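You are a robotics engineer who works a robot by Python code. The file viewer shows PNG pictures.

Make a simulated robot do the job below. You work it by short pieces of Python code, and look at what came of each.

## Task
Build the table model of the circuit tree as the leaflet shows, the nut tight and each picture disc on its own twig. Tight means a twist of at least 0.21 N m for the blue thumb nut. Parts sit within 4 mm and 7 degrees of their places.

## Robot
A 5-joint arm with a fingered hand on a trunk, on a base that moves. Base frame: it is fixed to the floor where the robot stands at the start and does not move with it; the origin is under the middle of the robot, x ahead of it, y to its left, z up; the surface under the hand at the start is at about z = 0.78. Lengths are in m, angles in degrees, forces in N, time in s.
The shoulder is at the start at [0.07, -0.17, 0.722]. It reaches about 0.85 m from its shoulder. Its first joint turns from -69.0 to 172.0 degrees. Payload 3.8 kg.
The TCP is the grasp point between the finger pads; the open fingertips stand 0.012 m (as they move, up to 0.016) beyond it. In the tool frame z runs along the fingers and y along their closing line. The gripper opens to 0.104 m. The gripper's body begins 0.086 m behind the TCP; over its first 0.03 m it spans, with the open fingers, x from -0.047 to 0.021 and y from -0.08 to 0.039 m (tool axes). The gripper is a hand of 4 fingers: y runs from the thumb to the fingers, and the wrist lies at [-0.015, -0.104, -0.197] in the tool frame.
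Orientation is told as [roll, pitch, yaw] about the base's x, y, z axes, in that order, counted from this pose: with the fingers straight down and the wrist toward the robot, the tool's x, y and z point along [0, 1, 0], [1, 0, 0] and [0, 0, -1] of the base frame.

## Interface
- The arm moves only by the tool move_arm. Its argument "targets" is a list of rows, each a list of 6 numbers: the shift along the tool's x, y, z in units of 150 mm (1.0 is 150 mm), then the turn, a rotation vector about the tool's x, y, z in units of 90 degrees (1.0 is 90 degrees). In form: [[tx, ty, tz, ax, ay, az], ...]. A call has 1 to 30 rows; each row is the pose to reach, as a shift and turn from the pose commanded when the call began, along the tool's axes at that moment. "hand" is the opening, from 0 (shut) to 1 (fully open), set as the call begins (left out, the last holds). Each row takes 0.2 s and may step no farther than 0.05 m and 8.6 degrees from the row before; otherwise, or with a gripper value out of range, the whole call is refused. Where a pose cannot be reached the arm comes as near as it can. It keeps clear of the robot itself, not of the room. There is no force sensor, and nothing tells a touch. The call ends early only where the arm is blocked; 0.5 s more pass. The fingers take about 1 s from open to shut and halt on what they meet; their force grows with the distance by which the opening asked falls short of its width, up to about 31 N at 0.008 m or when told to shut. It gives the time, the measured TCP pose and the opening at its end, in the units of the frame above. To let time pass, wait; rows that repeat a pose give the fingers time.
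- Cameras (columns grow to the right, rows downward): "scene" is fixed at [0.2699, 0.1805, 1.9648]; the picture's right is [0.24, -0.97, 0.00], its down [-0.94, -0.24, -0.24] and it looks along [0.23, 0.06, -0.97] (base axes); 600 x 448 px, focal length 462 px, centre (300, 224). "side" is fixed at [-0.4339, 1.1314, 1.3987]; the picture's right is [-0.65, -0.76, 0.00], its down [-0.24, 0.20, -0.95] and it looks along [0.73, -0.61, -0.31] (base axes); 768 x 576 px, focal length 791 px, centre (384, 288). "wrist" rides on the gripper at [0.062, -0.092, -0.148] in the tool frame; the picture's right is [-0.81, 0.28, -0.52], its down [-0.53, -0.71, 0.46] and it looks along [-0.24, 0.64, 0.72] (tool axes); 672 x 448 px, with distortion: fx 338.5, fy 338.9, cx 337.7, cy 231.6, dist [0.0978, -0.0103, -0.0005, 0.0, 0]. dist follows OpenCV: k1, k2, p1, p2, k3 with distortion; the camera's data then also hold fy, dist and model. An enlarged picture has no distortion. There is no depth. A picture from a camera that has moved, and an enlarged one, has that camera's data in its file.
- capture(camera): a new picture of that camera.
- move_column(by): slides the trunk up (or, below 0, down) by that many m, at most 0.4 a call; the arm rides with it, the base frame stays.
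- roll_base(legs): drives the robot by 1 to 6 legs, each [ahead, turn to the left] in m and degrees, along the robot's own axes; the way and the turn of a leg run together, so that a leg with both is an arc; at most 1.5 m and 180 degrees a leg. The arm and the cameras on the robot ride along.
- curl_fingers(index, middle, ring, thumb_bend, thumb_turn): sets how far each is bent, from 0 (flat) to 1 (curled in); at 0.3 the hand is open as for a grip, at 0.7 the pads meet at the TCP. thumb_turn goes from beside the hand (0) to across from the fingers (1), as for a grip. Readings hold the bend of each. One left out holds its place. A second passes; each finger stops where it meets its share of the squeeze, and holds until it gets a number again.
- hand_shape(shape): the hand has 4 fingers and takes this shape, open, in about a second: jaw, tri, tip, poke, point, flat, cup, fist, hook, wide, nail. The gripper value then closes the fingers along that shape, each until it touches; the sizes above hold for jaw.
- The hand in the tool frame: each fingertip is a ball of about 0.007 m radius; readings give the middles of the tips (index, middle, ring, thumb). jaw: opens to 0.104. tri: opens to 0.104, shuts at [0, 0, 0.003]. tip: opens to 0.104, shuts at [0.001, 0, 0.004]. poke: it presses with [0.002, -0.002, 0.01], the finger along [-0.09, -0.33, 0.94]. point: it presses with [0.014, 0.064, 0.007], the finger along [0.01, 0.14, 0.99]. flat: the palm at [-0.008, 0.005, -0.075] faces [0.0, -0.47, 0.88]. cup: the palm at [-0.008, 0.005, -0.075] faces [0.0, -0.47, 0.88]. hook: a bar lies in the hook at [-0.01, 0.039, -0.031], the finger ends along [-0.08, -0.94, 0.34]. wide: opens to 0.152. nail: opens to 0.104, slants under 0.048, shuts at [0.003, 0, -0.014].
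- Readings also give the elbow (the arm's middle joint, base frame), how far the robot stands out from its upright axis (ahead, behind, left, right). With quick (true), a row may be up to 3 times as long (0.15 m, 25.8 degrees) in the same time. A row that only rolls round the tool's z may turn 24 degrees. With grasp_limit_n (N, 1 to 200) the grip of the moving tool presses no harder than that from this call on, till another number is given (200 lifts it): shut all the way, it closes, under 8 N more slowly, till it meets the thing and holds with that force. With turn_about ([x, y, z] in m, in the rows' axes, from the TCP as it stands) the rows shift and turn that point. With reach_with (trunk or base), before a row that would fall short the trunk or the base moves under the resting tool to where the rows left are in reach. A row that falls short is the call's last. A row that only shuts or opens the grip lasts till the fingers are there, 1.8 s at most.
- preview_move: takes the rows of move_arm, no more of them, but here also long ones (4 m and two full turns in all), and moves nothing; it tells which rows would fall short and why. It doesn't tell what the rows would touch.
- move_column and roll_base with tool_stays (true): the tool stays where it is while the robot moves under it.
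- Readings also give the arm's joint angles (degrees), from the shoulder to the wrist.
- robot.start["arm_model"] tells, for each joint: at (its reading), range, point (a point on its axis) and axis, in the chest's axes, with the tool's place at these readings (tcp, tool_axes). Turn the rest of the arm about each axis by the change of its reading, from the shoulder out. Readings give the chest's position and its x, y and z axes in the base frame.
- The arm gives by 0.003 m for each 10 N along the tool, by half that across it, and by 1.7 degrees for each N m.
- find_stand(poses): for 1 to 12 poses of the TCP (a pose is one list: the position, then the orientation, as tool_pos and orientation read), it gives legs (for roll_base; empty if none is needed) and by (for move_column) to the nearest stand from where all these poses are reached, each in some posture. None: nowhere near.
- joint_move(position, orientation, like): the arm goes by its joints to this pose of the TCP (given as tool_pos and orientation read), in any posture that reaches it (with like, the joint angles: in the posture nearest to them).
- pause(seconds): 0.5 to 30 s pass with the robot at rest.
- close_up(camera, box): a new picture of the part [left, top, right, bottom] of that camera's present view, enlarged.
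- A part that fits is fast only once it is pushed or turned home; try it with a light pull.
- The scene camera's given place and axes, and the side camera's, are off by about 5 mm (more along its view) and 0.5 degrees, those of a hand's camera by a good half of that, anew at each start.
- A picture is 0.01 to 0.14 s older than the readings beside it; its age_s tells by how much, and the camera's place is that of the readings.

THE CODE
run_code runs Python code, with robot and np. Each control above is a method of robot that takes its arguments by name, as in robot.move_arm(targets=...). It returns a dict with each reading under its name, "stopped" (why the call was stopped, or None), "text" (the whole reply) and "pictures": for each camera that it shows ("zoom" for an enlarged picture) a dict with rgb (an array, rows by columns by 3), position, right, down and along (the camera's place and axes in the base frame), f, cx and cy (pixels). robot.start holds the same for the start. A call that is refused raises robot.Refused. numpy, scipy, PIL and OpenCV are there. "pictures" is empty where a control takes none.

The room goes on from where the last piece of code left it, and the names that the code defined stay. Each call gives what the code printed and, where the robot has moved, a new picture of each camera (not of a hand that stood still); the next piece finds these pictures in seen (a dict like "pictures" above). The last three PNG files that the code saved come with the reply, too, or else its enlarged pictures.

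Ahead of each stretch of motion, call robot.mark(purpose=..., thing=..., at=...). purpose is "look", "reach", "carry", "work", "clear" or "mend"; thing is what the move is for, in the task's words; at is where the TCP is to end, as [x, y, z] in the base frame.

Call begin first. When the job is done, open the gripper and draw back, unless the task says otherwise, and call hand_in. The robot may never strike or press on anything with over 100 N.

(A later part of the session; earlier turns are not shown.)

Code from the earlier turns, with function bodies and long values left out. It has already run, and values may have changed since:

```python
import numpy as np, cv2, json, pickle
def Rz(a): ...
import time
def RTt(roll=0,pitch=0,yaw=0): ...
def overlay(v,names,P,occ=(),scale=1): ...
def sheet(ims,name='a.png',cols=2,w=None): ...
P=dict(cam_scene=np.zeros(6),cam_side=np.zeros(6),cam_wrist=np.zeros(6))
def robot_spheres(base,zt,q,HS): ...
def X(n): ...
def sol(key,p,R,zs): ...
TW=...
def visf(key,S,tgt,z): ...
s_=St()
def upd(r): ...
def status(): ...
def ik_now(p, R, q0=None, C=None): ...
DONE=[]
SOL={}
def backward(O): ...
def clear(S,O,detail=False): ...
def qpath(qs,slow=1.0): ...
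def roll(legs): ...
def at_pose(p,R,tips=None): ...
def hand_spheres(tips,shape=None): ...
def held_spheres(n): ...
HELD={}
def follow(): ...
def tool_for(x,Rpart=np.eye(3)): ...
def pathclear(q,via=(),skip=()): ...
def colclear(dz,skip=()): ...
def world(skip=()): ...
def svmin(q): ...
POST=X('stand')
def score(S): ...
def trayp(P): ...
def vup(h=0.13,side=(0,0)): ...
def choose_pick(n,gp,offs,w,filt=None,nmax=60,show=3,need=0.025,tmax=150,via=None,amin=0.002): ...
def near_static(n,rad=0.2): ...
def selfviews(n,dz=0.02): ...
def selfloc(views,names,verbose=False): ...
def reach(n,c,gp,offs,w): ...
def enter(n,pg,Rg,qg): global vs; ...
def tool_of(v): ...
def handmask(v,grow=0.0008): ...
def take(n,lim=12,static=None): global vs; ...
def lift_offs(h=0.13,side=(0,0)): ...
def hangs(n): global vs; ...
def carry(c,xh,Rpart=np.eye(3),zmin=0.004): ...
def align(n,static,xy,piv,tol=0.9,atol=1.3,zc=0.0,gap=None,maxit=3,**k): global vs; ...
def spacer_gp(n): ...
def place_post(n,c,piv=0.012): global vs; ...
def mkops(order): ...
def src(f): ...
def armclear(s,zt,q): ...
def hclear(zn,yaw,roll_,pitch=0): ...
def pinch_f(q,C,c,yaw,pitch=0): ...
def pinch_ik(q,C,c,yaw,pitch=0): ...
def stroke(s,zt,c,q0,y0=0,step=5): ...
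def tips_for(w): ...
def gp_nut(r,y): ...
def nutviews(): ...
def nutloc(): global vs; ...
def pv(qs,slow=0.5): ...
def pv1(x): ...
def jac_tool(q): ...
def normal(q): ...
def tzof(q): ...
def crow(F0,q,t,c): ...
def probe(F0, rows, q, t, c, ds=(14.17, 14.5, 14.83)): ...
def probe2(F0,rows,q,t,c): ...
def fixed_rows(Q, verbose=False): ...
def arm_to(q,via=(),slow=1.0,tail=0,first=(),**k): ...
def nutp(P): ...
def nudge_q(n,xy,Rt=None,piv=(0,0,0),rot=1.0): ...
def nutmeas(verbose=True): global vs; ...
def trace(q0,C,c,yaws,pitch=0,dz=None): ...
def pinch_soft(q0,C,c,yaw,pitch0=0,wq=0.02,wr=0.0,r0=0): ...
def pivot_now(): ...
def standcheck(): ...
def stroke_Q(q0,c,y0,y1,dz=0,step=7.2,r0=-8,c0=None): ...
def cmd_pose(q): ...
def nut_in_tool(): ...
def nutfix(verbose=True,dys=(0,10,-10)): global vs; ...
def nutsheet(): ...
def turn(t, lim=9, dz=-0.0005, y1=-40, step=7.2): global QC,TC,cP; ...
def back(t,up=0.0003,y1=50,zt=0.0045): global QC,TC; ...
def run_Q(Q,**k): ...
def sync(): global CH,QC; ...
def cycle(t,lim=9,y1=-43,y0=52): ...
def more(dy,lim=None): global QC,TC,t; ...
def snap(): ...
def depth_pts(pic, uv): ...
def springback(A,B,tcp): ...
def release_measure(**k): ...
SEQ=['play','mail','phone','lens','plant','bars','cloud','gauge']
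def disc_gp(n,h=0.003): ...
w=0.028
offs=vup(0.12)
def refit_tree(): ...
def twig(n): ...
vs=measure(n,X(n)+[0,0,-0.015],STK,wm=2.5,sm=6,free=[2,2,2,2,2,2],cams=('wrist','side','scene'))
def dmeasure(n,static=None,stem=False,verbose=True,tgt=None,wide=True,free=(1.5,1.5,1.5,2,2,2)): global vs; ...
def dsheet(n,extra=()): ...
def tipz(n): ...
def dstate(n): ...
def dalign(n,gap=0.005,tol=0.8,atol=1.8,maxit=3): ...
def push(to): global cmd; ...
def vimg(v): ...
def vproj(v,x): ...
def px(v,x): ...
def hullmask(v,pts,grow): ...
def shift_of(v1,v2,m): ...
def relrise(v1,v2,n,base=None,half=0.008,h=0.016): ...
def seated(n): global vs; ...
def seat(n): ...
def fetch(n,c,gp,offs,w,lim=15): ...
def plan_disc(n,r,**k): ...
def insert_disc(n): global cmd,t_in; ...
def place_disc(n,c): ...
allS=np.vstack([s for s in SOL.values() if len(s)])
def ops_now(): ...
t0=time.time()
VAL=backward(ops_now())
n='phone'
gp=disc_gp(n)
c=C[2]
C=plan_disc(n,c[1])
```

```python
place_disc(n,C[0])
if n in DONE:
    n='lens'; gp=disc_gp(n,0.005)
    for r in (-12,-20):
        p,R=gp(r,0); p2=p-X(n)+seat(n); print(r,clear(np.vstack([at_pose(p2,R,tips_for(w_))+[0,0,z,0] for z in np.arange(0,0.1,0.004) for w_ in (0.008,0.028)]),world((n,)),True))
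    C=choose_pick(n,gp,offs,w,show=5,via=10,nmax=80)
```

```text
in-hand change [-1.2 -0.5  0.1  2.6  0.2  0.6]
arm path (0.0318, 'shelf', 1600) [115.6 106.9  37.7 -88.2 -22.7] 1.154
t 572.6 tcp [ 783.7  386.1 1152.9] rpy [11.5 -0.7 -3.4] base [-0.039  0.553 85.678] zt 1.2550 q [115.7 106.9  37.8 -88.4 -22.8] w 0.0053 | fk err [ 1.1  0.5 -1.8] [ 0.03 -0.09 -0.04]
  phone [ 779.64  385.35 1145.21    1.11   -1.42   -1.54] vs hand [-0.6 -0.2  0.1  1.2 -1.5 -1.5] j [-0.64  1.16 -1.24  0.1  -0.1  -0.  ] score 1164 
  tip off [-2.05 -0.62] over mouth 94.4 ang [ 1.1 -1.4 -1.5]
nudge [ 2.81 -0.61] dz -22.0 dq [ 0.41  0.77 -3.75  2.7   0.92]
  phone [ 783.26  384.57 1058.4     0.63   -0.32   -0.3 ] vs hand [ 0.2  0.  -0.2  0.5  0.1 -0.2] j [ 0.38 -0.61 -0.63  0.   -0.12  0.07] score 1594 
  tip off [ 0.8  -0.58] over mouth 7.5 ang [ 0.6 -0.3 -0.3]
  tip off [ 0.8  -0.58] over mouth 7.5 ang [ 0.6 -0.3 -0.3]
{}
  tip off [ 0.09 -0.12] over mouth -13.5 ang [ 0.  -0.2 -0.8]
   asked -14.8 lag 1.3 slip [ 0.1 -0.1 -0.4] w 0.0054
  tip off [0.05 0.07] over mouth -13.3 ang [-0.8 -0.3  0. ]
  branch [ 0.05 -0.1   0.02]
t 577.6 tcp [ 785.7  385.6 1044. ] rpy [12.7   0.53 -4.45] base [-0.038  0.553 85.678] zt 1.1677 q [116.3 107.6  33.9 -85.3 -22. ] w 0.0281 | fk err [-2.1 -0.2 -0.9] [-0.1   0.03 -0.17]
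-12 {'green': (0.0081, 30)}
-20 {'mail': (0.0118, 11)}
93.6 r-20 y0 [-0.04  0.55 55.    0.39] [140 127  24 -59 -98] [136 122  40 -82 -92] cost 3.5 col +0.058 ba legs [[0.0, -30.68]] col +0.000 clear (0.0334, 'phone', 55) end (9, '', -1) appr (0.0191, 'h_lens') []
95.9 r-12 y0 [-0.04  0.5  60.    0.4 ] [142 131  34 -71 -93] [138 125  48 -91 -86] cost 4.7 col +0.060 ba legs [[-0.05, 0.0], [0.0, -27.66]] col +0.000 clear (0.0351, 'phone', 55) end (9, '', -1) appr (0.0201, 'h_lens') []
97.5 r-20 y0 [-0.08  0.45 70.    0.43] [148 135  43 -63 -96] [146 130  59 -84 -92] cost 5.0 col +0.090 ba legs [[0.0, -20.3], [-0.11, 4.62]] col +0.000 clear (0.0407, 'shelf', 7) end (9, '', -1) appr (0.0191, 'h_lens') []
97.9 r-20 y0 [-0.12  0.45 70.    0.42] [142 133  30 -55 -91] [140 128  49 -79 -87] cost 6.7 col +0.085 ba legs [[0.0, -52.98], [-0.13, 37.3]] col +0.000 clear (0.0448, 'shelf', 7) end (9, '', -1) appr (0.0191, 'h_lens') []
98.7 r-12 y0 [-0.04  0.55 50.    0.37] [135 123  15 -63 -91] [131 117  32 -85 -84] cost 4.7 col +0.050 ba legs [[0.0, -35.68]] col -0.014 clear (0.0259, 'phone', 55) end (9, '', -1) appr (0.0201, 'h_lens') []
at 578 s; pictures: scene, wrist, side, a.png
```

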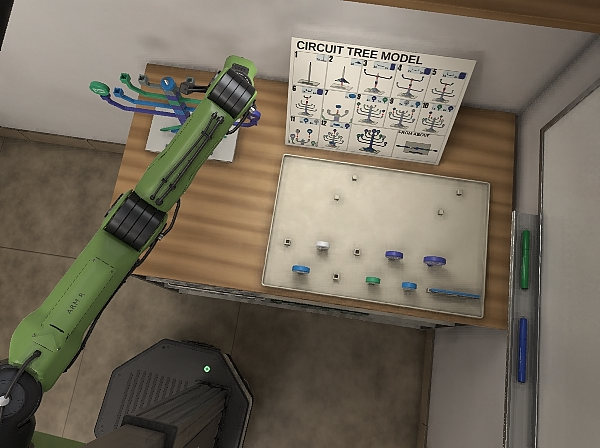

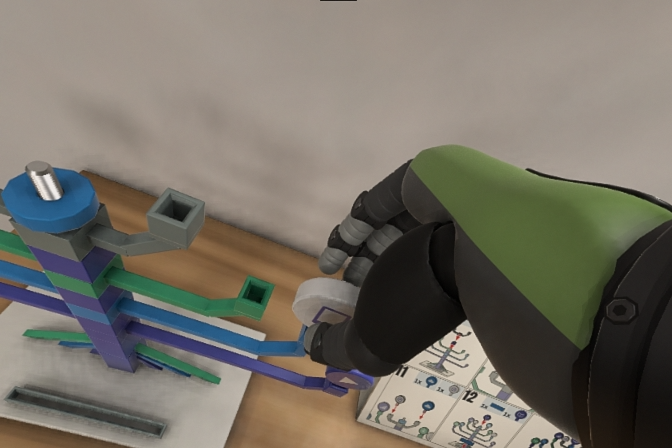

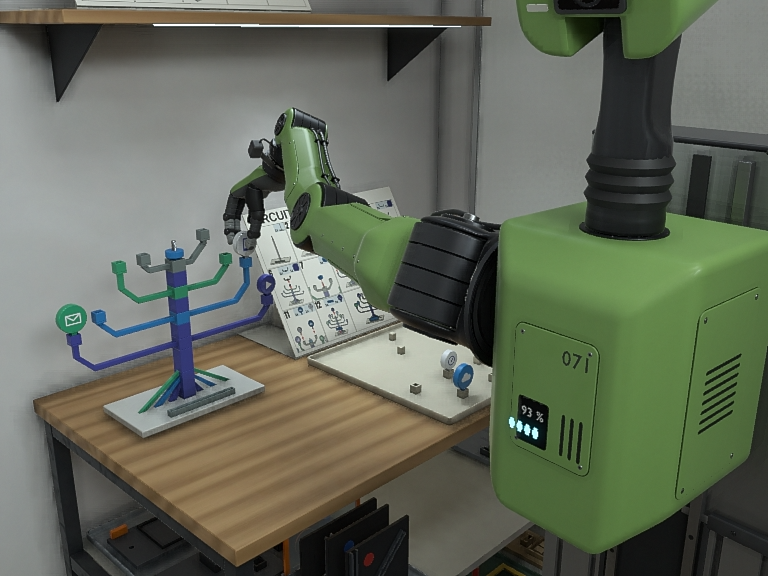

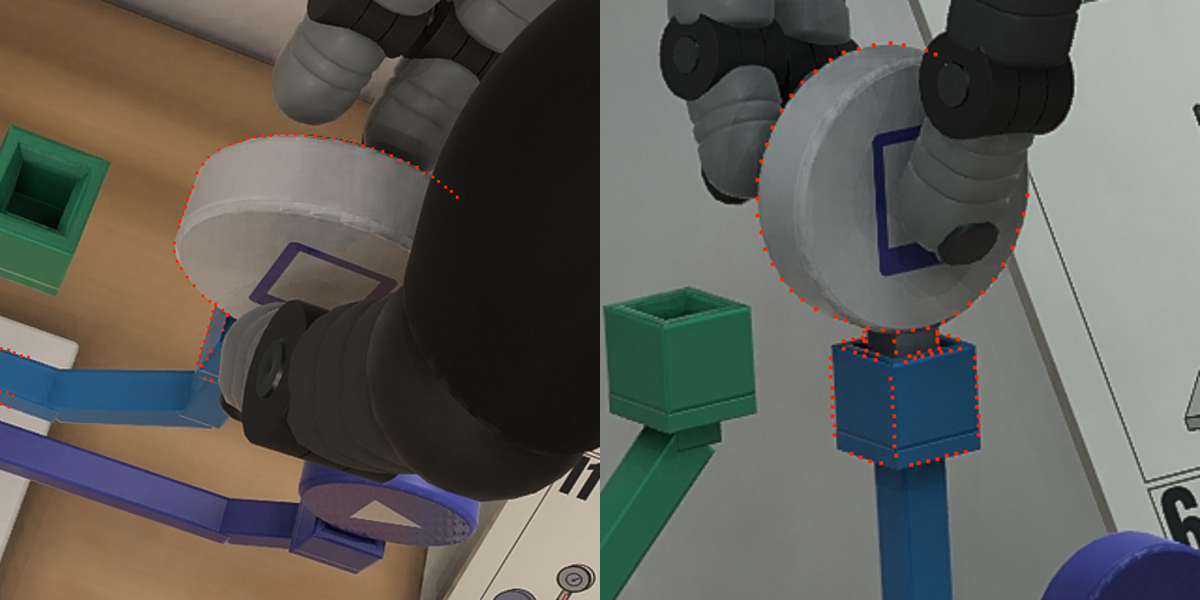

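```python
def disc_gp(n,h=0.003): return lambda r,y:(lambda R:(X(n)+[0,0,h]-R@np.array([0,0,0.0037]),R))(RTt(r,0,y-2.5))
gp=disc_gp(n,0.004); print(colclear(0.06))
c=C[0]; fetch(n,c,gp,offs,w); C=plan_disc(n,c[1]); sheet([overlay(v,[n],P) for v in vs[:1]],w=400,cols=1)
```

```text
({'phone': (0.0051, 346)}, 72)
rot err [-0.01  0.36 -0.01] q [138.7 127.5  22.9 -57.5 -95.3] clear {'lens': 0.0083}
  selfloc j [-0.32  0.82 -0.65  0.03  0.03  0.03] score 220
  rot err [-0.02  0.55 -0.02] dist [  3.3   0.5 -23.9]
  selfloc j [ 0.4  -0.16 -0.38  0.   -0.01  0.  ] score 173
  err [ 1.5  0.7 -2.3] rpy [-19.6  -0.1  -2.6] tips [[22.4, 9.0, -1.3], [21.6, -8.1, 4.0], [-20.7, 0.7, 3.0]]
t 584.5 tcp [453.5 -89.9 824.1] rpy [-19.62  -0.11  -2.61] base [-0.039  0.553 55.269] zt 1.2197 q [138.6 127.4  22.9 -57.6 -94.8] w 0.0271 | fk err [-0.9  1.1 -0.6] [-0.16  0.1  -0.07]
closed w 0.0059 part moved [ 0.2 -0.4  0.  -0.4  0.4  0. ] in hand [-0.3 -0.9  5.4]
lift [135. 122.  39. -80. -89.] {'h_lens': -0.001, 'table': 0.0026}
90.7 [ -0.04   0.4  100.     0.09] [ 59  85  31 -89  20] cost 4.7 col +0.000 ab legs [[0.0, 23.86], [-0.15, 20.86]] col -0.082 clear (0.0227, 'shelf', 4199) end (0.0153, 'green', 1388) []
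90.7 [-0.04  0.4  95.    0.1 ] [ 57  79  36 -91  22] cost 4.7 col +0.000 ab legs [[0.0, 28.86], [-0.15, 10.86]] col -0.063 clear (0.0222, 'phone', 4476) end (0.0153, 'green', 1388) [[ 94.  99.  16. -87. -33.]]
91.2 [-0.08  0.5  95.    0.09] [ 63  87  26 -81  12] cost 6.5 col -0.028 ba legs [[-0.07, -6.49], [0.0, 46.21]] col -0.050 clear (0.0221, 'shelf', 5623) end (0.0153, 'green', 1388) [[117. 123.  56. -82. -38.]]
93.9 [ -0.04   0.4  105.     0.08] [ 60  91  25 -85  18] cost 7.9 col -0.014 ab legs [[0.0, 18.86], [-0.15, 30.86]] col -0.075 clear (0.0214, 'grey', 5255) end (0.0153, 'green', 1388) []
at 587 s; pictures: scene, wrist, side, a.png
```

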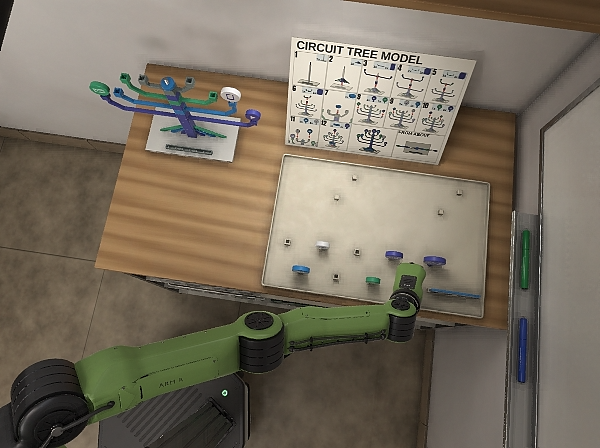

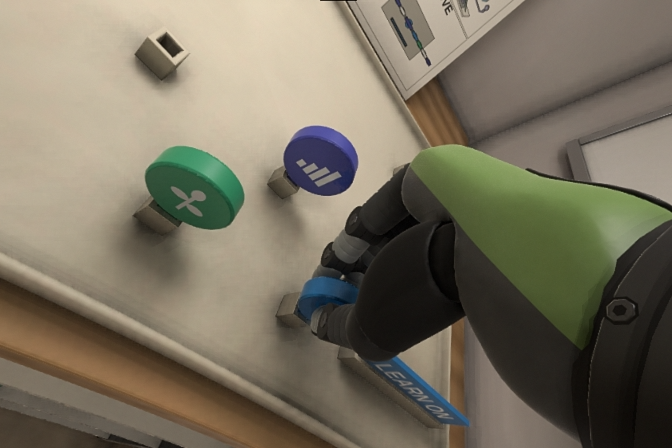

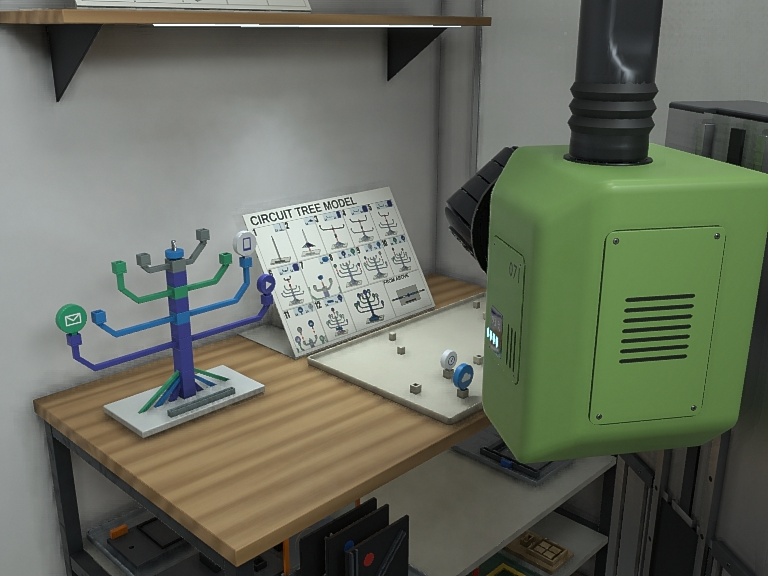

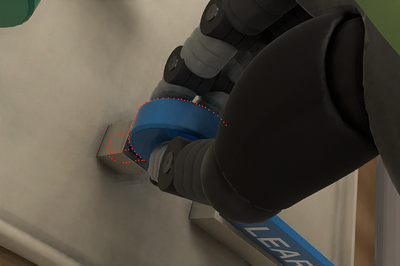

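```python
place_disc(n,C[0])
if n in DONE:
    n='plant'; gp=disc_gp(n); C=choose_pick(n,gp,offs,w,show=5,via=10,nmax=80); print(colclear(0.15))
```

```text
z at arrival +99.8
Traceback (most recent call last):
  File "code193", line 17, in place_disc
    mark('carry',NAME[n],tool_for(seat(n))[0]); carry(c,seat(n)+[0,0,0.026]); insert_disc(n)
                                                ~~~~~^^^^^^^^^^^^^^^^^^^^^^^
  File "code85", line 27, in carry
    arm_to(q,via=[*Ql[2:],*t['via']],first=Ql[:2],slow=0.85); follow()
    ~~~~~~^^^^^^^^^^^^^^^^^^^^^^^^^^^^^^^^^^^^^^^^^^^^^^^^^^
  File "code144", line 33, in arm_to
    r=run_Q(Q[:30],**k)
  File "code158", line 6, in run_Q
    if r.get('stopped') or any('out of reach' in kk for kk in r): raise RuntimeError(r['text'])
                                                                  ^^^^^^^^^^^^^^^^^^^^^^^^^^^^^
RuntimeError: time_s: 589.2
tool_pos: [0.5195, -0.0249, 1.0573]
orientation: [-14.9, -1.6, 2.0]
width: 0.0059
shape: tri
bend: [0.68, 0.69, 1.0, 0.66, 1.0]
fingertips: [[0.0095, 0.0079, 0.0043], [-0.0077, 0.0096, 0.0027], [-0.0251, -0.0042, -0.066], [-0.0011, -0.0135, 0.0029]]
joint angles: [122.6, 113.8, 0.0, 38.8, 0.0, -84.3, -71.7]
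elbow: [0.294, 0.2569, 1.1712]
out of reach, approached as far as the arm can: row 9 (row 9: the arm is stretched; short by 0.018 m and 1.0 degrees)
joints allow a turn about the tool's z of: [0.0, 0.0]
trunk travel left (down, up): [-0.672, 0.268]
robot x, y, heading: [-0.0917, 0.5472, 61.0]
stands out: [0.272, 0.283, 0.309, 0.859]
chest position: [-0.0927, 0.5458, 1.2197]
chest axes: [[0.4867, 0.8736, 0.0004], [-0.8736, 0.4867, 0.0004], [0.0002, -0.0006, 1.0]]
at 589 s; pictures: scene, wrist, side
```

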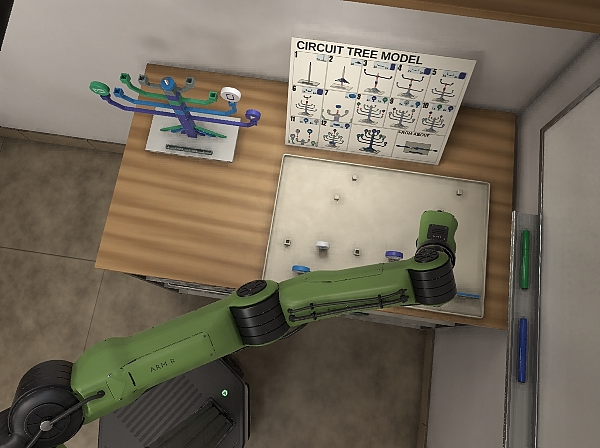

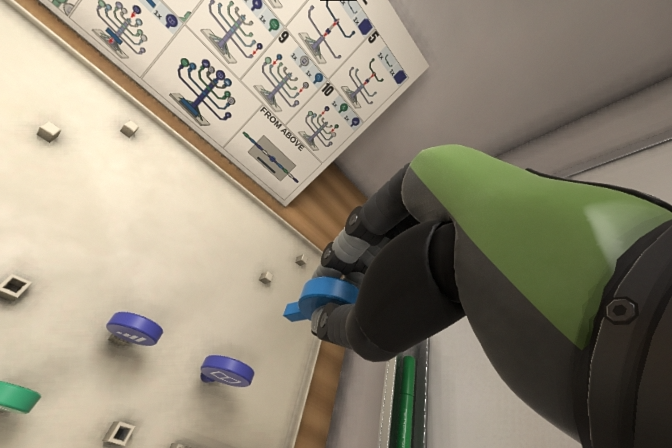

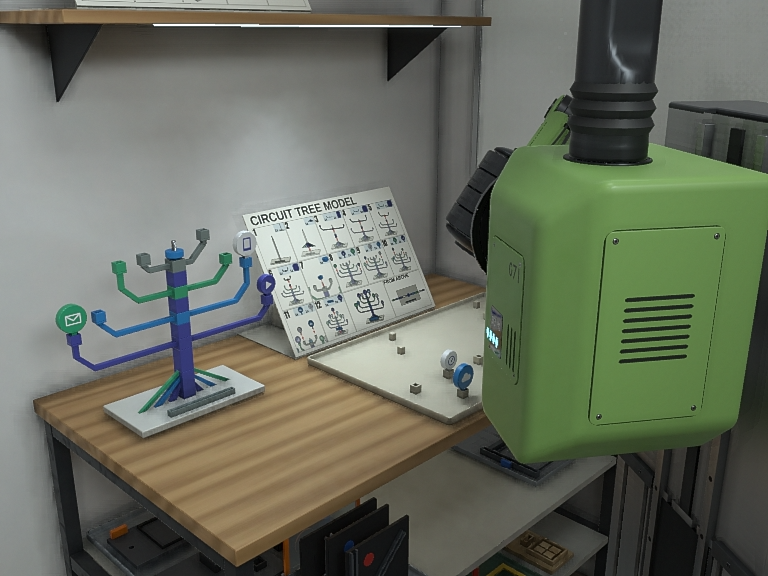

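```python
class Short(Exception): pass
def run_Q(Q,**k):
    rows,c=fixed_rows(Q)
    if rows is None: return None
    if 'hand' in k and np.abs(np.array(Q[1])-np.array(Q[0])).max()<1e-9: rows[0]=[0.]*6
    r=upd(robot.move_arm(targets=rows,**k))
    if r.get('stopped'): raise RuntimeError(r['text'])
    if any('out of reach' in kk for kk in r): raise Short([r[kk] for kk in r if 'out of reach' in kk][0])
    return r
def arm_to(q,via=(),slow=1.0,tail=0,first=(),_d=0,**k):
    for f in (1,0.88,0.75,0.6,0.45):
        Q,F=qpath([first[-1] if len(first) else s_.q,*via,q],min(slow,0.8)*f*0.95); Q=list(Q)
        if len(first): Q=[s_.q,*first[:-1]]+Q
        Q+=[Q[-1]]*tail
        try: r=run_Q(Q[:30],**k)
        except Short as ex:
            e=[np.abs(np.array(x)-s_.q).max() for x in Q]; i=int(np.argmin(e)); print('ended short:',ex,'going on from row',i,'dev %.1f'%e[i])
            if _d>=2 or e[i]>7: raise
            return arm_to(q,via=Q[i+2:-1:2],slow=min(slow,0.8)*f*0.7,tail=tail,_d=_d+1,**k)
        if r: break
    else: raise RuntimeError('no path accepted')
    if len(Q)>30: return arm_to(q,via=Q[31:-1:2],slow=slow*f,tail=tail,**k)
    assert np.abs(s_.q-np.array(q)).max()<2.5,(s_.q,q)
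    return r
follow(); _,r_,y_,s,t,Ql=C[0]; ph,Rh=tool_for(seat(n)+[0,0,0.026]); e_=t['end']
q,zq,e=ik_now(ph,Rh,s[4:9],C=(np.array([e_[0],e_[1],s_.zt]),Rz(e_[2]))); cl=pathclear(q); print(q,zq-ph[2],cl); assert cl[0]>0.018
arm_to(q,slow=0.65); follow(); assert hangs(n)
def legsclear(legs):
    HS=hand_spheres(s_.tips); n=HELD.get('n')
    if n: HS=np.vstack([HS,held_spheres(n)])
    b=np.array(s_.base,float); S=[]
    for a,th in legs:
        m=int(max(abs(a)/0.01,abs(th)/1.0))+1
        for i in range(m):
            h=np.radians(b[2]+th/m/2); b=b+[a/m*np.cos(h),a/m*np.sin(h),th/m]; S.append(robot_spheres(b,s_.zt,s_.q,HS))
    return clear(np.vstack(S),world((n,) if n else ()))
cl=legsclear(t['legs']); print(cl); assert cl[0]>0.015
roll(t['legs']); follow(); status(); insert_disc(n)
```

```text
[ 59.0981  85.1189  31.3973 -88.7016  19.7642] 0.09982259630424006 (0.024, 'shelf', 1642)
  in-hand change [ 0.6  2.   0.   0.6  1.2 -0.7]
(0.021, 'shelf', 1050)
t 596.1 tcp [ 784.4  652.  1136.4] rpy [-19.9  -0.3  -3.1] base [-0.041  0.399 99.41 ] zt 1.2200 q [ 59.2  85.4  31.4 -89.   19.4] w 0.0055 | fk err [-0.6  0.5  0.1] [-0.02  0.06 -0.11]
  lens [ 782.85  650.99 1130.28   -1.43    0.73   -1.7 ] vs hand [ 0.1  0.7  0.2 -1.2 -0.8 -0.9] j [ 0.27 -0.36 -1.98 -0.03 -0.06  0.03] score 1325 
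  tip off [ -0.21 -12.75] over mouth 113.4 ang [-1.5  0.7 -1.7]
nudge [-0.29 11.73] dz 4.4 dq [ 1.35 -0.55  1.18  0.27 -0.16]
  lens [ 782.47  663.29 1023.33   -0.06    0.98    0.1 ] vs hand [ 0.1 -0.5  0.1  0.1  0.8  0.4] j [-0.48 -0.31 -0.58 -0.06  0.04  0.06] score 1657 
  tip off [-0.72  0.63] over mouth 6.4 ang [-0.1  1.   0.1]
  tip off [-0.72  0.63] over mouth 6.4 ang [-0.1  1.   0.1]
{'blue': (0.0101, 382), 'mail': (0.0081, 382)}
  tip off [-0.54  0.11] over mouth -13.8 ang [-0.1  1.  -0. ]
   asked -14.8 lag 1.0 slip [-0.2  0.  -0.2] w 0.0056
  tip off [-0.58  0.18] over mouth -13.5 ang [0.6 0.1 0. ]
  branch [0.04 0.03 0.01]
t 601.5 tcp [ 782.7  665.9 1006.9] rpy [-18.66  -0.87  -1.84] base [-0.041  0.399 99.434] zt 1.0886 q [ 60.4  84.8  32.3 -88.6  19.4] w 0.0281 | fk err [-2.3  1.9 -0.8] [-0.24  0.03 -0.03]
at 602 s; pictures: scene, wrist, side, a.png
```

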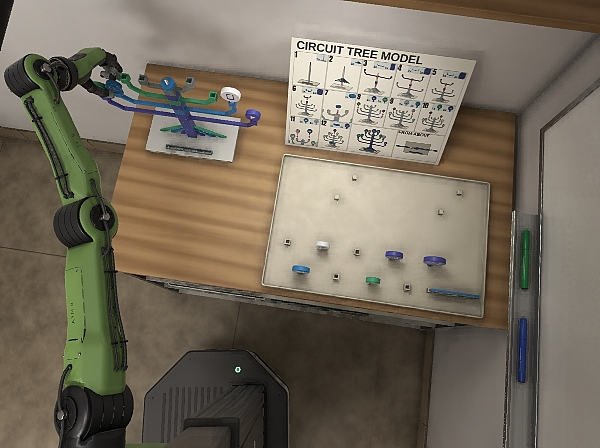

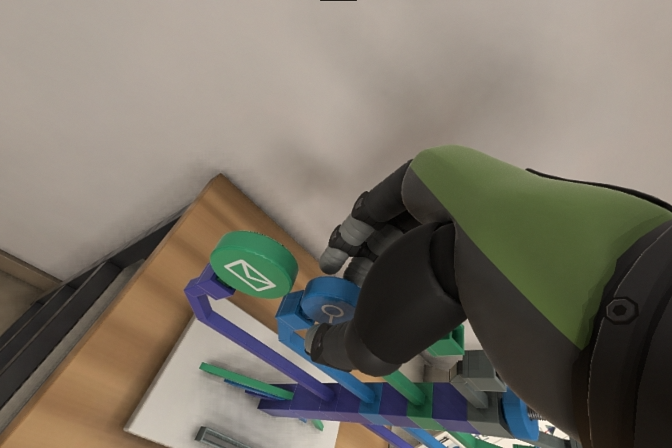

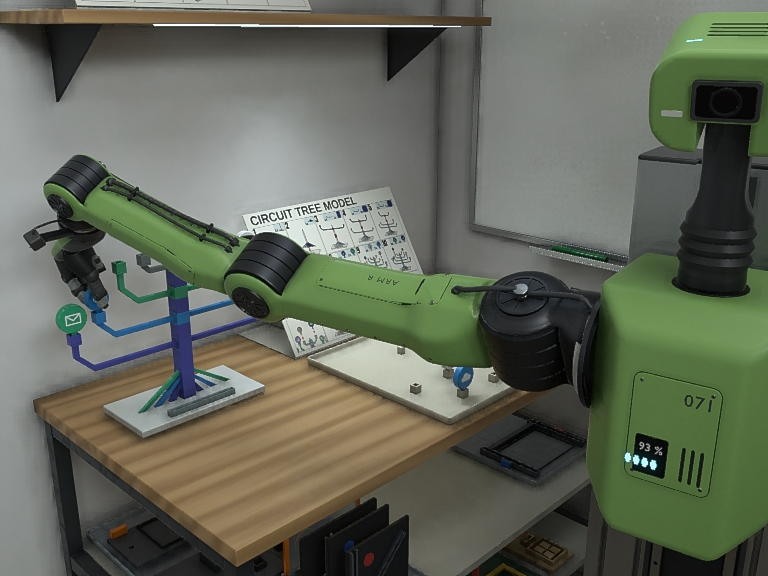

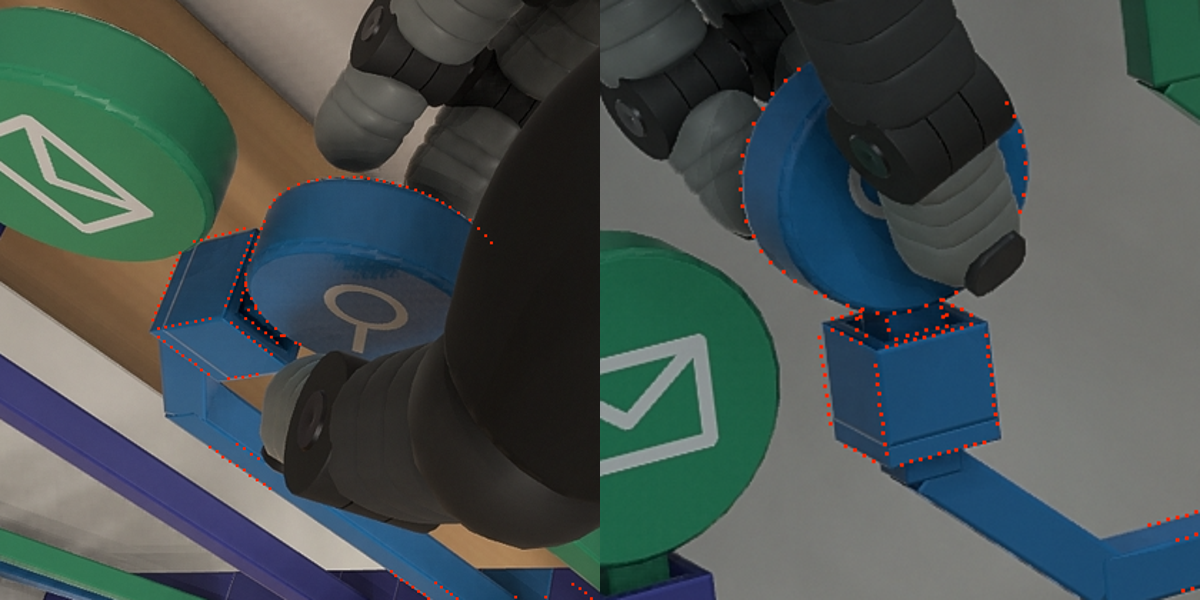

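```python
n='plant'; gp=disc_gp(n,0.004); C=choose_pick(n,gp,offs,w,show=5,via=10,nmax=80); print(colclear(0.15))
```

```text
86.8 r0 y0 [-0.08  0.5  65.    0.44] [146 134  30 -70 -83] [145 128  49 -94 -78] cost 8.3 col +0.125 ba legs [[0.11, 23.73], [0.0, -58.17]] col +0.069 clear (0.0252, 'shelf', 3086) end (0.0317, 'plant', 58) appr (0.0205, 'h_plant') []
87.3 r12 y0 [-0.12  0.45 65.    0.42] [144 130  26 -76 -73] [143 124  43 -99 -67] cost 11.2 col +0.150 ba legs [[0.0, 47.95], [0.09, 0.0], [0.0, -82.39]] col +0.021 clear (0.025, 'shelf', 7) end (0.077, 'plant', 34) appr (0.019, 'h_plant') []
87.7 r24 y0 [-0.08  0.5  50.    0.36] [140 120  13 -84 -67] [ 137  113   27 -105  -57] cost 7.2 col +0.112 ba legs [[0.11, 23.73], [0.0, -73.17]] col +0.000 clear (0.0321, 'grey', 2375) end (9, '', -1) appr (0.0157, 'bars') []
88.1 r0 y0 [-0.12  0.5  65.    0.41] [140 130  22 -66 -78] [138 124  40 -90 -72] cost 10.1 col +0.150 ba legs [[0.0, 28.77], [0.13, 0.0], [0.0, -63.2]] col +0.014 clear (0.025, 'shelf', 7) end (9, '', -1) appr (0.0205, 'h_plant') []
91.3 r0 y0 [-0.08  0.05 25.    0.43] [  2  19 123 -93  32] [  11   22  138 -108   28] cost 8.7 col +0.124 ab legs [[-0.36, -31.7], [0.0, -42.74]] col +0.000 clear (0.0441, 'shelf', 7) end (9, '', -1) appr (0.0205, 'h_plant') []
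({'lens': (0.008, 58)}, 72)
at 602 s; pictures: none, as the robot has not moved
```

```python
c=C[0]; fetch(n,c,gp,offs,w); C=plan_disc(n,c[1]); sheet([overlay(v,[n],P) for v in vs[:1]],w=400,cols=1)
```

```text
rot err [ 0.03 -0.84  0.03] q [145.7 133.7  30.  -69.1 -83.9] clear {'plant': 0.0083}
  selfloc j [ 0.97  0.67 -0.34  0.02 -0.02  0.02] score 132
  rot err [ 0.05 -1.26  0.04] dist [  2.1  -1.6 -21.2]
  selfloc j [-0.53  0.02 -0.76 -0.01  0.03  0.01] score 81
  err [1.4 0.6 0.1] rpy [-1.2  0.  -2.5] tips [[22.0, 8.1, 3.9], [22.3, -8.8, 4.3], [-19.7, 0.9, 4.8]]
t 615.7 tcp [454.5  -1.6 827.2] rpy [-1.22  0.02 -2.53] base [-0.079  0.503 65.088] zt 1.2839 q [145.3 133.5  29.2 -68.4 -83.9] w 0.0284 | fk err [-1.6  0.4  0.2] [-0.1   0.04 -0.12]
closed w 0.0093 part moved [ 1.1 -0.1  0.   0.5  0.5 -0. ] in hand [-0.1 -0.9  8.5]
lift [145. 128.  48. -93. -79.] {'h_plant': -0.001, 'table': 0.0026}
75.6 [-0.08  0.5  90.    0.07] [ 96 103  29 -81 -12] cost 6.3 col -0.063 ab legs [[0.0, 24.91]] col -0.050 clear (0.0268, 'shelf', 3783) end (0.0194, 'grey', 1587) []
76.8 [-0.08  0.45 95.    0.07] [ 94 105  29 -81  -9] cost 7.5 col -0.067 ab legs [[0.0, 17.82], [-0.05, 12.09]] col -0.050 clear (0.0275, 'shelf', 4191) end (0.0204, 'phone', 1567) []
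77.2 [ -0.08   0.35 100.     0.05] [ 89 103  29 -81   0] cost 7.8 col -0.079 ab legs [[0.0, 14.19], [-0.15, 20.72]] col -0.050 clear (0.0251, 'h_plant', 78) end (0.0204, 'phone', 1567) []
77.3 [ -0.08   0.4  100.     0.07] [ 92 107  27 -79  -5] cost 7.6 col -0.064 ab legs [[0.0, 13.84], [-0.1, 21.07]] col -0.050 clear (0.0275, 'shelf', 4496) end (0.0204, 'phone', 1567) []
at 617 s; pictures: scene, wrist, side, a.png
```

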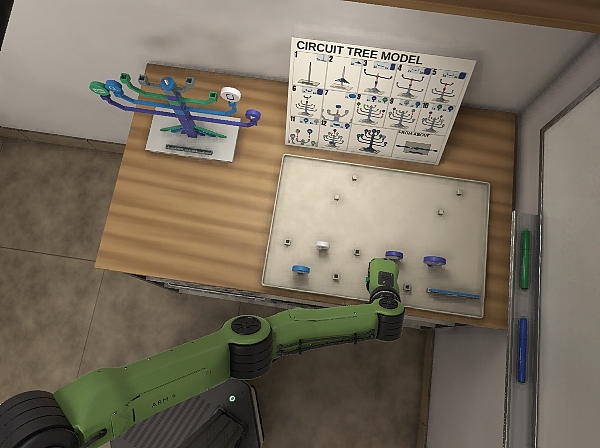

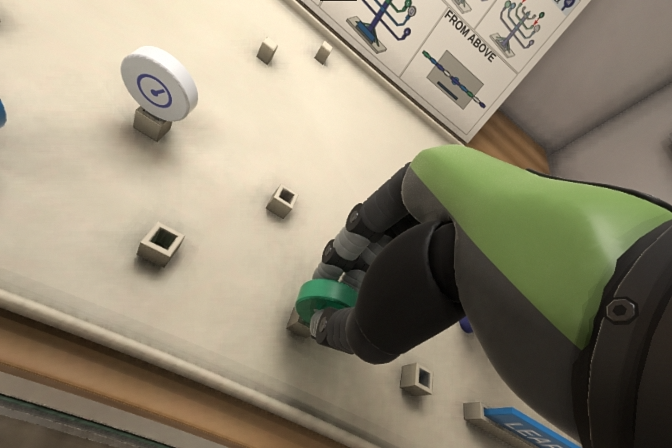

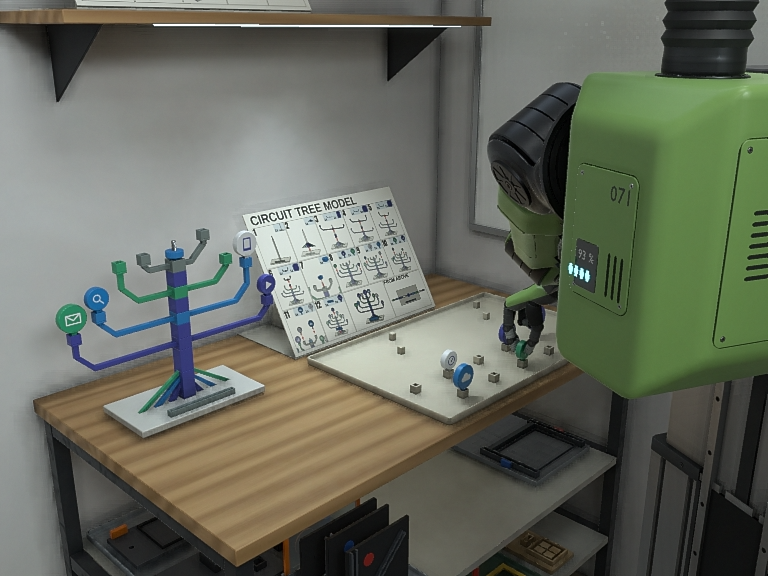

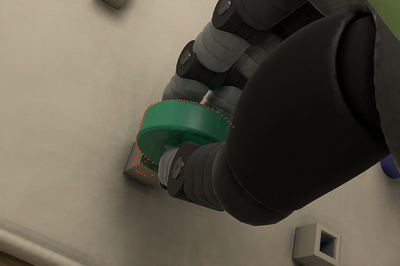

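```python
place_disc(n,C[0])
if n in DONE:
    n='bars'; gp=disc_gp(n,0.004); C=choose_pick(n,gp,offs,w,show=5,via=10,nmax=80); print(colclear(0.1))
```

```text
in-hand change [-0.5 -1.5  0.5 -1.1  1.9 -1.4]
t 625.5 tcp [ 777.1  417.3 1164.5] rpy [ 0.1 -1.9 -2.5] base [-0.08   0.503 89.339] zt 1.2219 q [ 99.4 103.   33.3 -83.2 -14.4] w 0.0075 | fk err [-0.3  0.4 -0.5] [-0.09 -0.    0.03]
  plant [ 776.39  416.57 1156.28    0.74   -0.38   -0.08] vs hand [-1.1  0.3  1.7  1.3 -0.7 -0. ] j [-1.52 -0.06 -0.47  0.07 -0.1  -0.1 ] score 1266 
  tip off [ -5.06 -10.39] over mouth 94.5 ang [ 1.3 -0.4 -0.1]
nudge [ 5.32 10.34] dz -4.1 dq [-1.7  -0.81 -2.03  1.48  2.64]
  plant [ 781.01  427.75 1070.02    0.44   -0.17    1.36] vs hand [-0.1 -0.1 -0.   0.8 -0.1  1.5] j [-1.45  0.77 -0.14 -0.03 -0.11 -0.02] score 1976 
  tip off [-0.58  1.65] over mouth 8.2 ang [ 1.  -0.2  1.4]
nudge [ 0.61 -0.52] dz 2.8 dq [-2.06 -0.05 -0.42  0.21  1.27]
  plant [ 782.64  426.7  1071.91   -0.47    0.01    0.26] vs hand [ 0.2 -0.1 -0.3  0.2  0.   0.1] j [-0.76 -0.9  -0.51  0.03 -0.15 -0.  ] score 1912 
  tip off [ 0.94 -0.07] over mouth 10.1 ang [0.1 0.  0.3]
nudge [-0.8   0.12] dz 2.2 dq [-0.12 -0.01  0.42 -0.42  0.06]
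  plant [ 781.33  427.51 1074.25   -0.28   -0.08    0.22] vs hand [-0.2  0.1  0.3  0.1 -0.1 -0.1] j [-1.44  0.69 -0.63  0.04 -0.05  0.01] score 1916 
  tip off [-0.31  0.72] over mouth 12.4 ang [ 0.3 -0.1  0.2]
  tip off [-0.31  0.72] over mouth 12.4 ang [ 0.3 -0.1  0.2]
{'phone': (0.0065, 466)}
  tip off [-0.44 -0.07] over mouth -13.8 ang [ 0.  -0.4  0.1]
   asked -14.8 lag 1.0 slip [-0.1 -0.  -0.1] w 0.0081
  tip off [-0.18  0.06] over mouth -13.5 ang [ 0.2  0.2 -0.3]
  branch [-0.67 -0.23  0.01]
t 633.0 tcp [ 781.8  426.3 1054. ] rpy [-1.41 -1.39 -4.7 ] base [-0.081  0.503 89.305] zt 1.1098 q [ 95.4 102.1  31.3 -82.  -10.4] w 0.0294 | fk err [ 0.1 -1.  -0.2] [-0.23  0.08 -0.05]
67.5 r24 y0 [-0.12  0.3  70.    0.42] [149 128  25 -78 -62] [ 147  121   40 -100  -55] cost 5.3 col +0.100 ba legs [[-0.21, -18.11]] col +0.047 clear (0.0301, 'shelf', 7) end (0.0472, 'bars', 58) appr (0.0208, 'h_bars') []
68.5 r24 y0 [-0.08  0.35 65.    0.4 ] [147 127  25 -83 -65] [ 146  120   41 -104  -58] cost 6.7 col +0.100 ba legs [[-0.15, 0.0], [0.0, -25.25]] col +0.037 clear (0.0301, 'shelf', 7) end (0.0559, 'bars', 34) appr (0.0208, 'h_bars') []
70.5 r12 y0 [-0.08  0.4  65.    0.4 ] [141 127  21 -73 -69] [139 121  38 -96 -63] cost 6.5 col +0.100 ba legs [[-0.1, 0.0], [0.0, -25.37]] col +0.034 clear (0.0301, 'shelf', 7) end (0.0607, 'bars', 34) appr (0.0224, 'h_bars') []
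70.5 r12 y0 [-0.12  0.35 70.    0.41] [142 128  19 -68 -66] [140 122  36 -92 -60] cost 6.3 col +0.100 ba legs [[0.0, -8.07], [-0.16, -11.23]] col +0.048 clear (0.0301, 'shelf', 7) end (0.0464, 'bars', 34) appr (0.0224, 'h_bars') []
70.7 r0 y0 [-0.12  0.35 80.    0.4 ] [141 134  31 -66 -69] [139 129  49 -88 -64] cost 6.6 col +0.100 ba legs [[0.0, -18.07], [-0.16, 8.77]] col +0.044 clear (0.0301, 'shelf', 7) end (0.0521, 'bars', 58) appr (0.024, 'h_bars') []
({'phone': (0.0115, 34), 'plant': (0.0068, 250)}, 72)
at 633 s; pictures: scene, wrist, side, a.png
```

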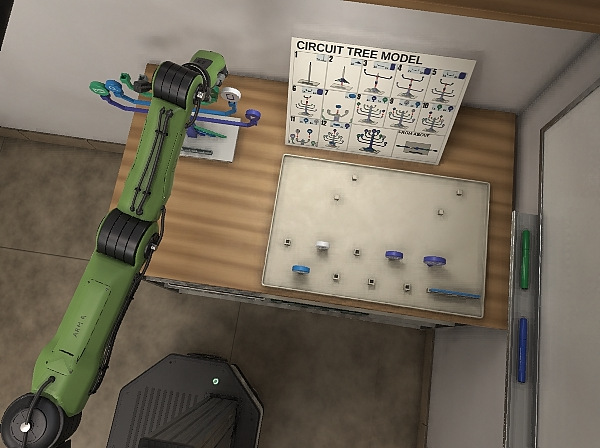

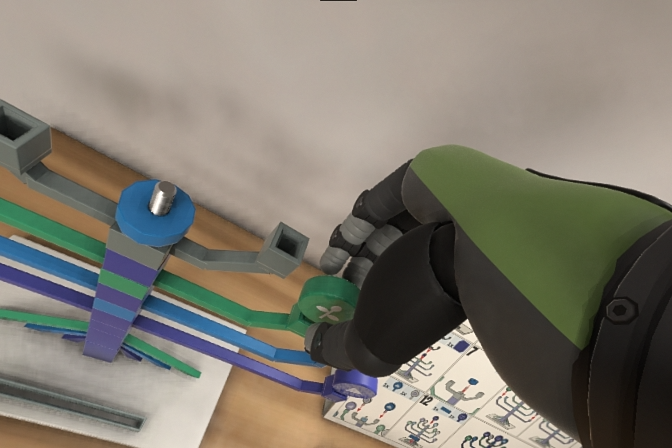

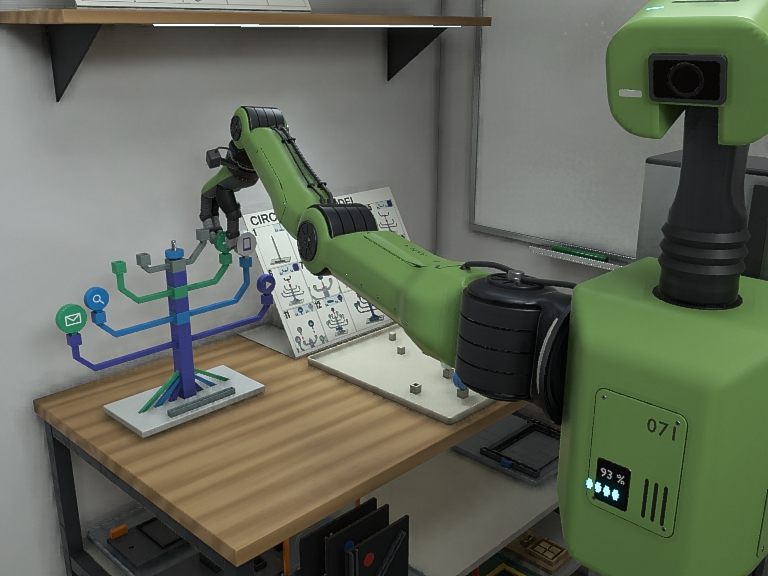

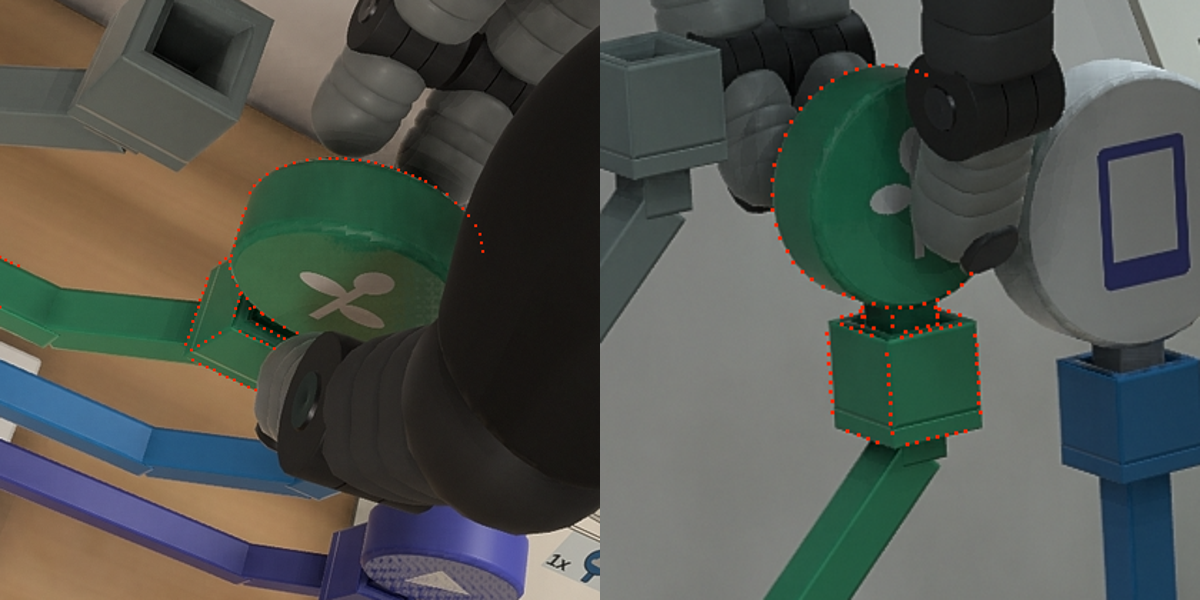

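```python
dalign.__defaults__=(0.005,1.1,1.8,3)
c=C[0]; fetch(n,c,gp,offs,w); C=plan_disc(n,c[1]); sheet([overlay(v,[n],P) for v in vs[:1]],w=400,cols=1)
```

```text
rot err [ 0.    0.01 -0.  ] q [149.5 128.2  28.3 -80.4 -62.5] clear {'bars': 0.0083}
  selfloc j [-0.03 -0.27 -0.29 -0.04  0.    0.05] score 126
  rot err [-0.   -0.42  0.02] dist [  0.6  -2.1 -22.2]
  selfloc j [ 0.36  0.35  0.07 -0.01 -0.01  0.04] score 101
  err [-0.7 -0.2 -0. ] rpy [23.5 -0.3 -2.6] tips [[20.4, 7.5, 5.8], [20.7, -7.7, 0.4], [-22.0, -0.9, 5.1]]
t 643.9 tcp [521.2 -49.2 829.9] rpy [23.47 -0.25 -2.63] base [-0.116  0.3   70.749] zt 1.2553 q [149.4 128.2  28.3 -80.  -62.7] w 0.0289 | fk err [-0.6  0.4 -0.3] [-0.19 -0.03 -0.07]
closed w 0.0083 part moved [-1.8  0.3 -0.1 -1.  -0.9 -0. ] in hand [-1.1 -1.   8. ]
lift [ 148.  121.   43. -102.  -56.] {'h_bars': -0.001, 'table': 0.0027}
59.4 [-0.04  0.65 95.    0.09] [123 107  45 -94 -14] cost 4.9 col +0.000 ab legs [[0.36, 13.98], [0.0, 10.27]] col -0.032 clear (0.0316, 'shelf', 3721) end (0.0298, 'green', 1463) []
60.0 [-0.08  0.55 95.    0.08] [116  99  33 -84  -4] cost 4.3 col +0.000 ab legs [[0.25, 22.08], [0.0, 2.17]] col -0.050 clear (0.02, 'shelf', 3241) end (0.02, 'shelf', 10) []
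60.3 [ -0.08   0.5  100.     0.09] [115 102  32 -81  -1] cost 4.2 col +0.000 ab legs [[0.2, 18.06], [0.0, 11.19]] col -0.040 clear (0.0259, 'shelf', 3430) end (0.0262, 'shelf', 10) []
60.3 [-0.08  0.65 85.    0.08] [120  96  29 -84 -11] cost 5.0 col +0.000 ab legs [[0.0, 12.48], [0.35, 1.77]] col -0.044 clear (0.0239, 'shelf', 4003) end (0.0239, 'shelf', 10) []
at 645 s; pictures: scene, wrist, side, a.png
```

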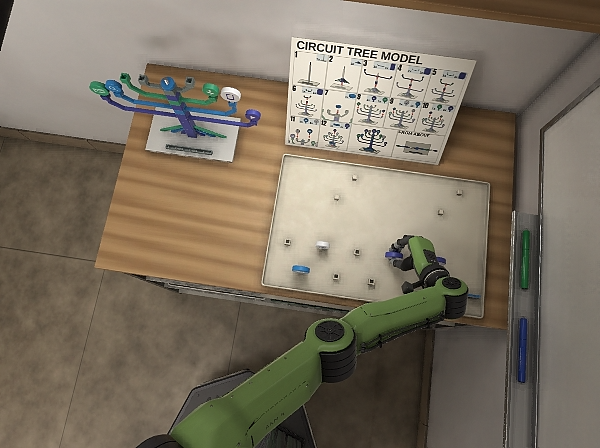

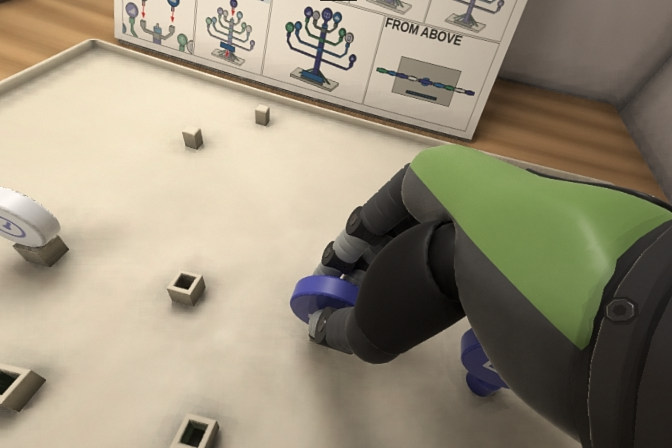

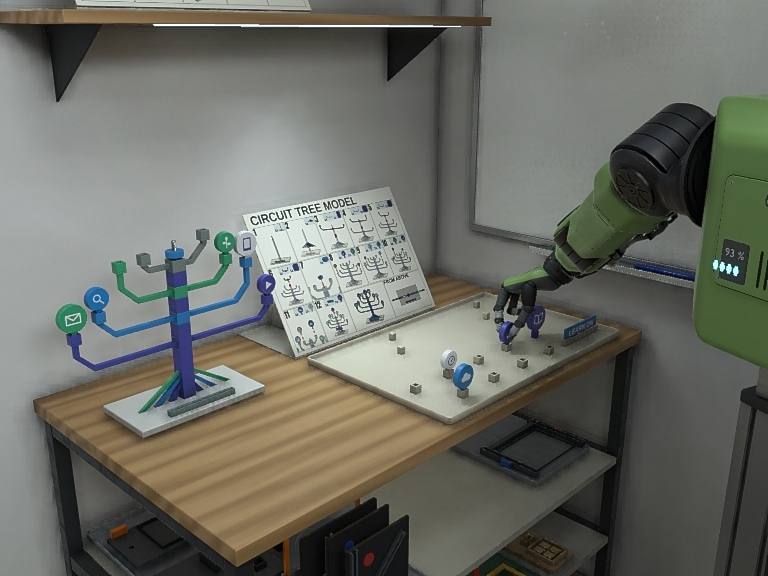

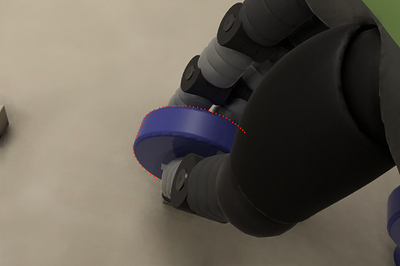

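```python
if '_roll0' not in globals(): _roll0=roll
def roll(legs):
    cl=legsclear(legs); assert cl[0]>0.012,cl
    return _roll0(legs)
place_disc(n,C[0])
if n in DONE:
    n='cloud'; gp=disc_gp(n,0.002); C=choose_pick(n,gp,offs,w,show=5,via=10,nmax=80); print(colclear(0.08))
```

```text
z at arrival +50.3
  in-hand change [-0.7  0.8 -0.6  0.3  0.1  0.1]
t 651.6 tcp [ 788.   611.7 1161.2] rpy [23.6  0.5 -2.3] base [-0.038  0.652 94.339] zt 1.2548 q [123.2 107.2  44.4 -93.3 -14.3] w 0.0086 | fk err [ 0.4 -0.9 -0. ] [-0.06 -0.02 -0.05]
  bars [ 785.97  613.7  1153.41   -1.35   -0.28   -0.06] vs hand [ 0.4 -0.1  0.3 -1.  -0.2 -0.4] j [-1.17 -1.19 -0.27 -0.02 -0.05  0.12] score 992 
  tip off [ 2.51 -6.91] over mouth 62.7 ang [-0.7 -0.3 -0.1]
nudge [-2.44  6.9 ] dz 12.6 dq [-0.74 -0.91  1.32 -1.71  1.03]
  bars [ 782.37  619.6  1098.7    -0.75    0.03   -0.17] vs hand [-0.  -0.3 -0.4  0.5  0.4 -0.1] j [ 1.13 -0.87 -1.03  0.02 -0.03  0.1 ] score 1175 
  tip off [-1.3  -1.08] over mouth 8.0 ang [-0.1  0.  -0.2]
nudge [1.1  0.87] dz -1.3 dq [ 0.05 -0.03 -0.35  0.35 -0.  ]
  bars [ 784.23  620.7  1096.01   -0.78    0.14   -0.18] vs hand [-0.2 -0.2  0.2 -0.1 -0.  -0.1] j [-1.37  0.52 -1.1   0.04 -0.04  0.07] score 1242 
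  tip off [0.49 0.01] over mouth 5.3 ang [-0.1  0.1 -0.2]
  tip off [0.49 0.01] over mouth 5.3 ang [-0.1  0.1 -0.2]
{}
  tip off [-0.02  0.33] over mouth -13.6 ang [ 0.4 -0.2 -0.5]
   asked -14.8 lag 1.2 slip [-0.1  0.2  0.2] w 0.0083
  tip off [-0.46  0.04] over mouth -13.4 ang [-1.5  0.2 -0.2]
  branch [-0.57 -0.08  0.05]
t 656.5 tcp [ 784.   621.2 1083. ] rpy [23.55  0.69 -2.15] base [-0.039  0.653 94.333] zt 1.1673 q [122.6 106.4  45.3 -94.6 -13.3] w 0.0285 | fk err [-0.6  1.2 -0.7] [-0.24  0.03 -0.03]
54.4 r24 y0 [-0.04  0.65 55.    0.43] [147 130  23 -87 -74] [ 136  123   26 -105  -57] cost 5.2 col +0.075 ba legs [[0.0, -39.33]] col +0.028 clear (0.0345, 'shelf', 7) end (0.0588, 'cloud', 34) appr (0.0191, 'h_cloud') []
56.1 r12 y0 [-0.04  0.7  55.    0.42] [143 129  21 -79 -79] [135 123  30 -99 -67] cost 6.1 col +0.075 ba legs [[0.05, -6.32], [0.0, -33.01]] col +0.021 clear (0.0345, 'shelf', 7) end (0.0684, 'cloud', 34) appr (0.0207, 'h_cloud') []
57.4 r12 y0 [-0.08  0.6  70.    0.44] [152 136  45 -86 -77] [ 142  131   49 -105  -57] cost 8.1 col +0.075 ba legs [[0.0, -59.49], [-0.07, 35.16]] col +0.036 clear (0.0345, 'shelf', 7) end (0.0522, 'cloud', 34) appr (0.0207, 'h_cloud') []
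57.7 r12 y0 [ 0.    0.7  55.    0.44] [146 133  28 -83 -84] [130 126  24 -99 -67] cost 6.9 col +0.075 ba legs [[0.0, -49.04], [0.06, 9.71]] col +0.041 clear (0.0345, 'shelf', 7) end (0.047, 'cloud', 34) appr (0.0207, 'h_cloud') []
58.6 r24 y0 [-0.08  0.6  60.    0.46] [150 132  23 -81 -74] [ 143  125   29 -103  -60] cost 7.3 col +0.075 ba legs [[0.0, -49.49], [-0.07, 15.16]] col +0.060 clear (0.0296, 'cloud', 3432) end (0.0296, 'cloud', 34) appr (0.0191, 'h_cloud') []
({'bars': (0.0075, 58)}, 72)
at 656 s; pictures: scene, wrist, side, a.png
```

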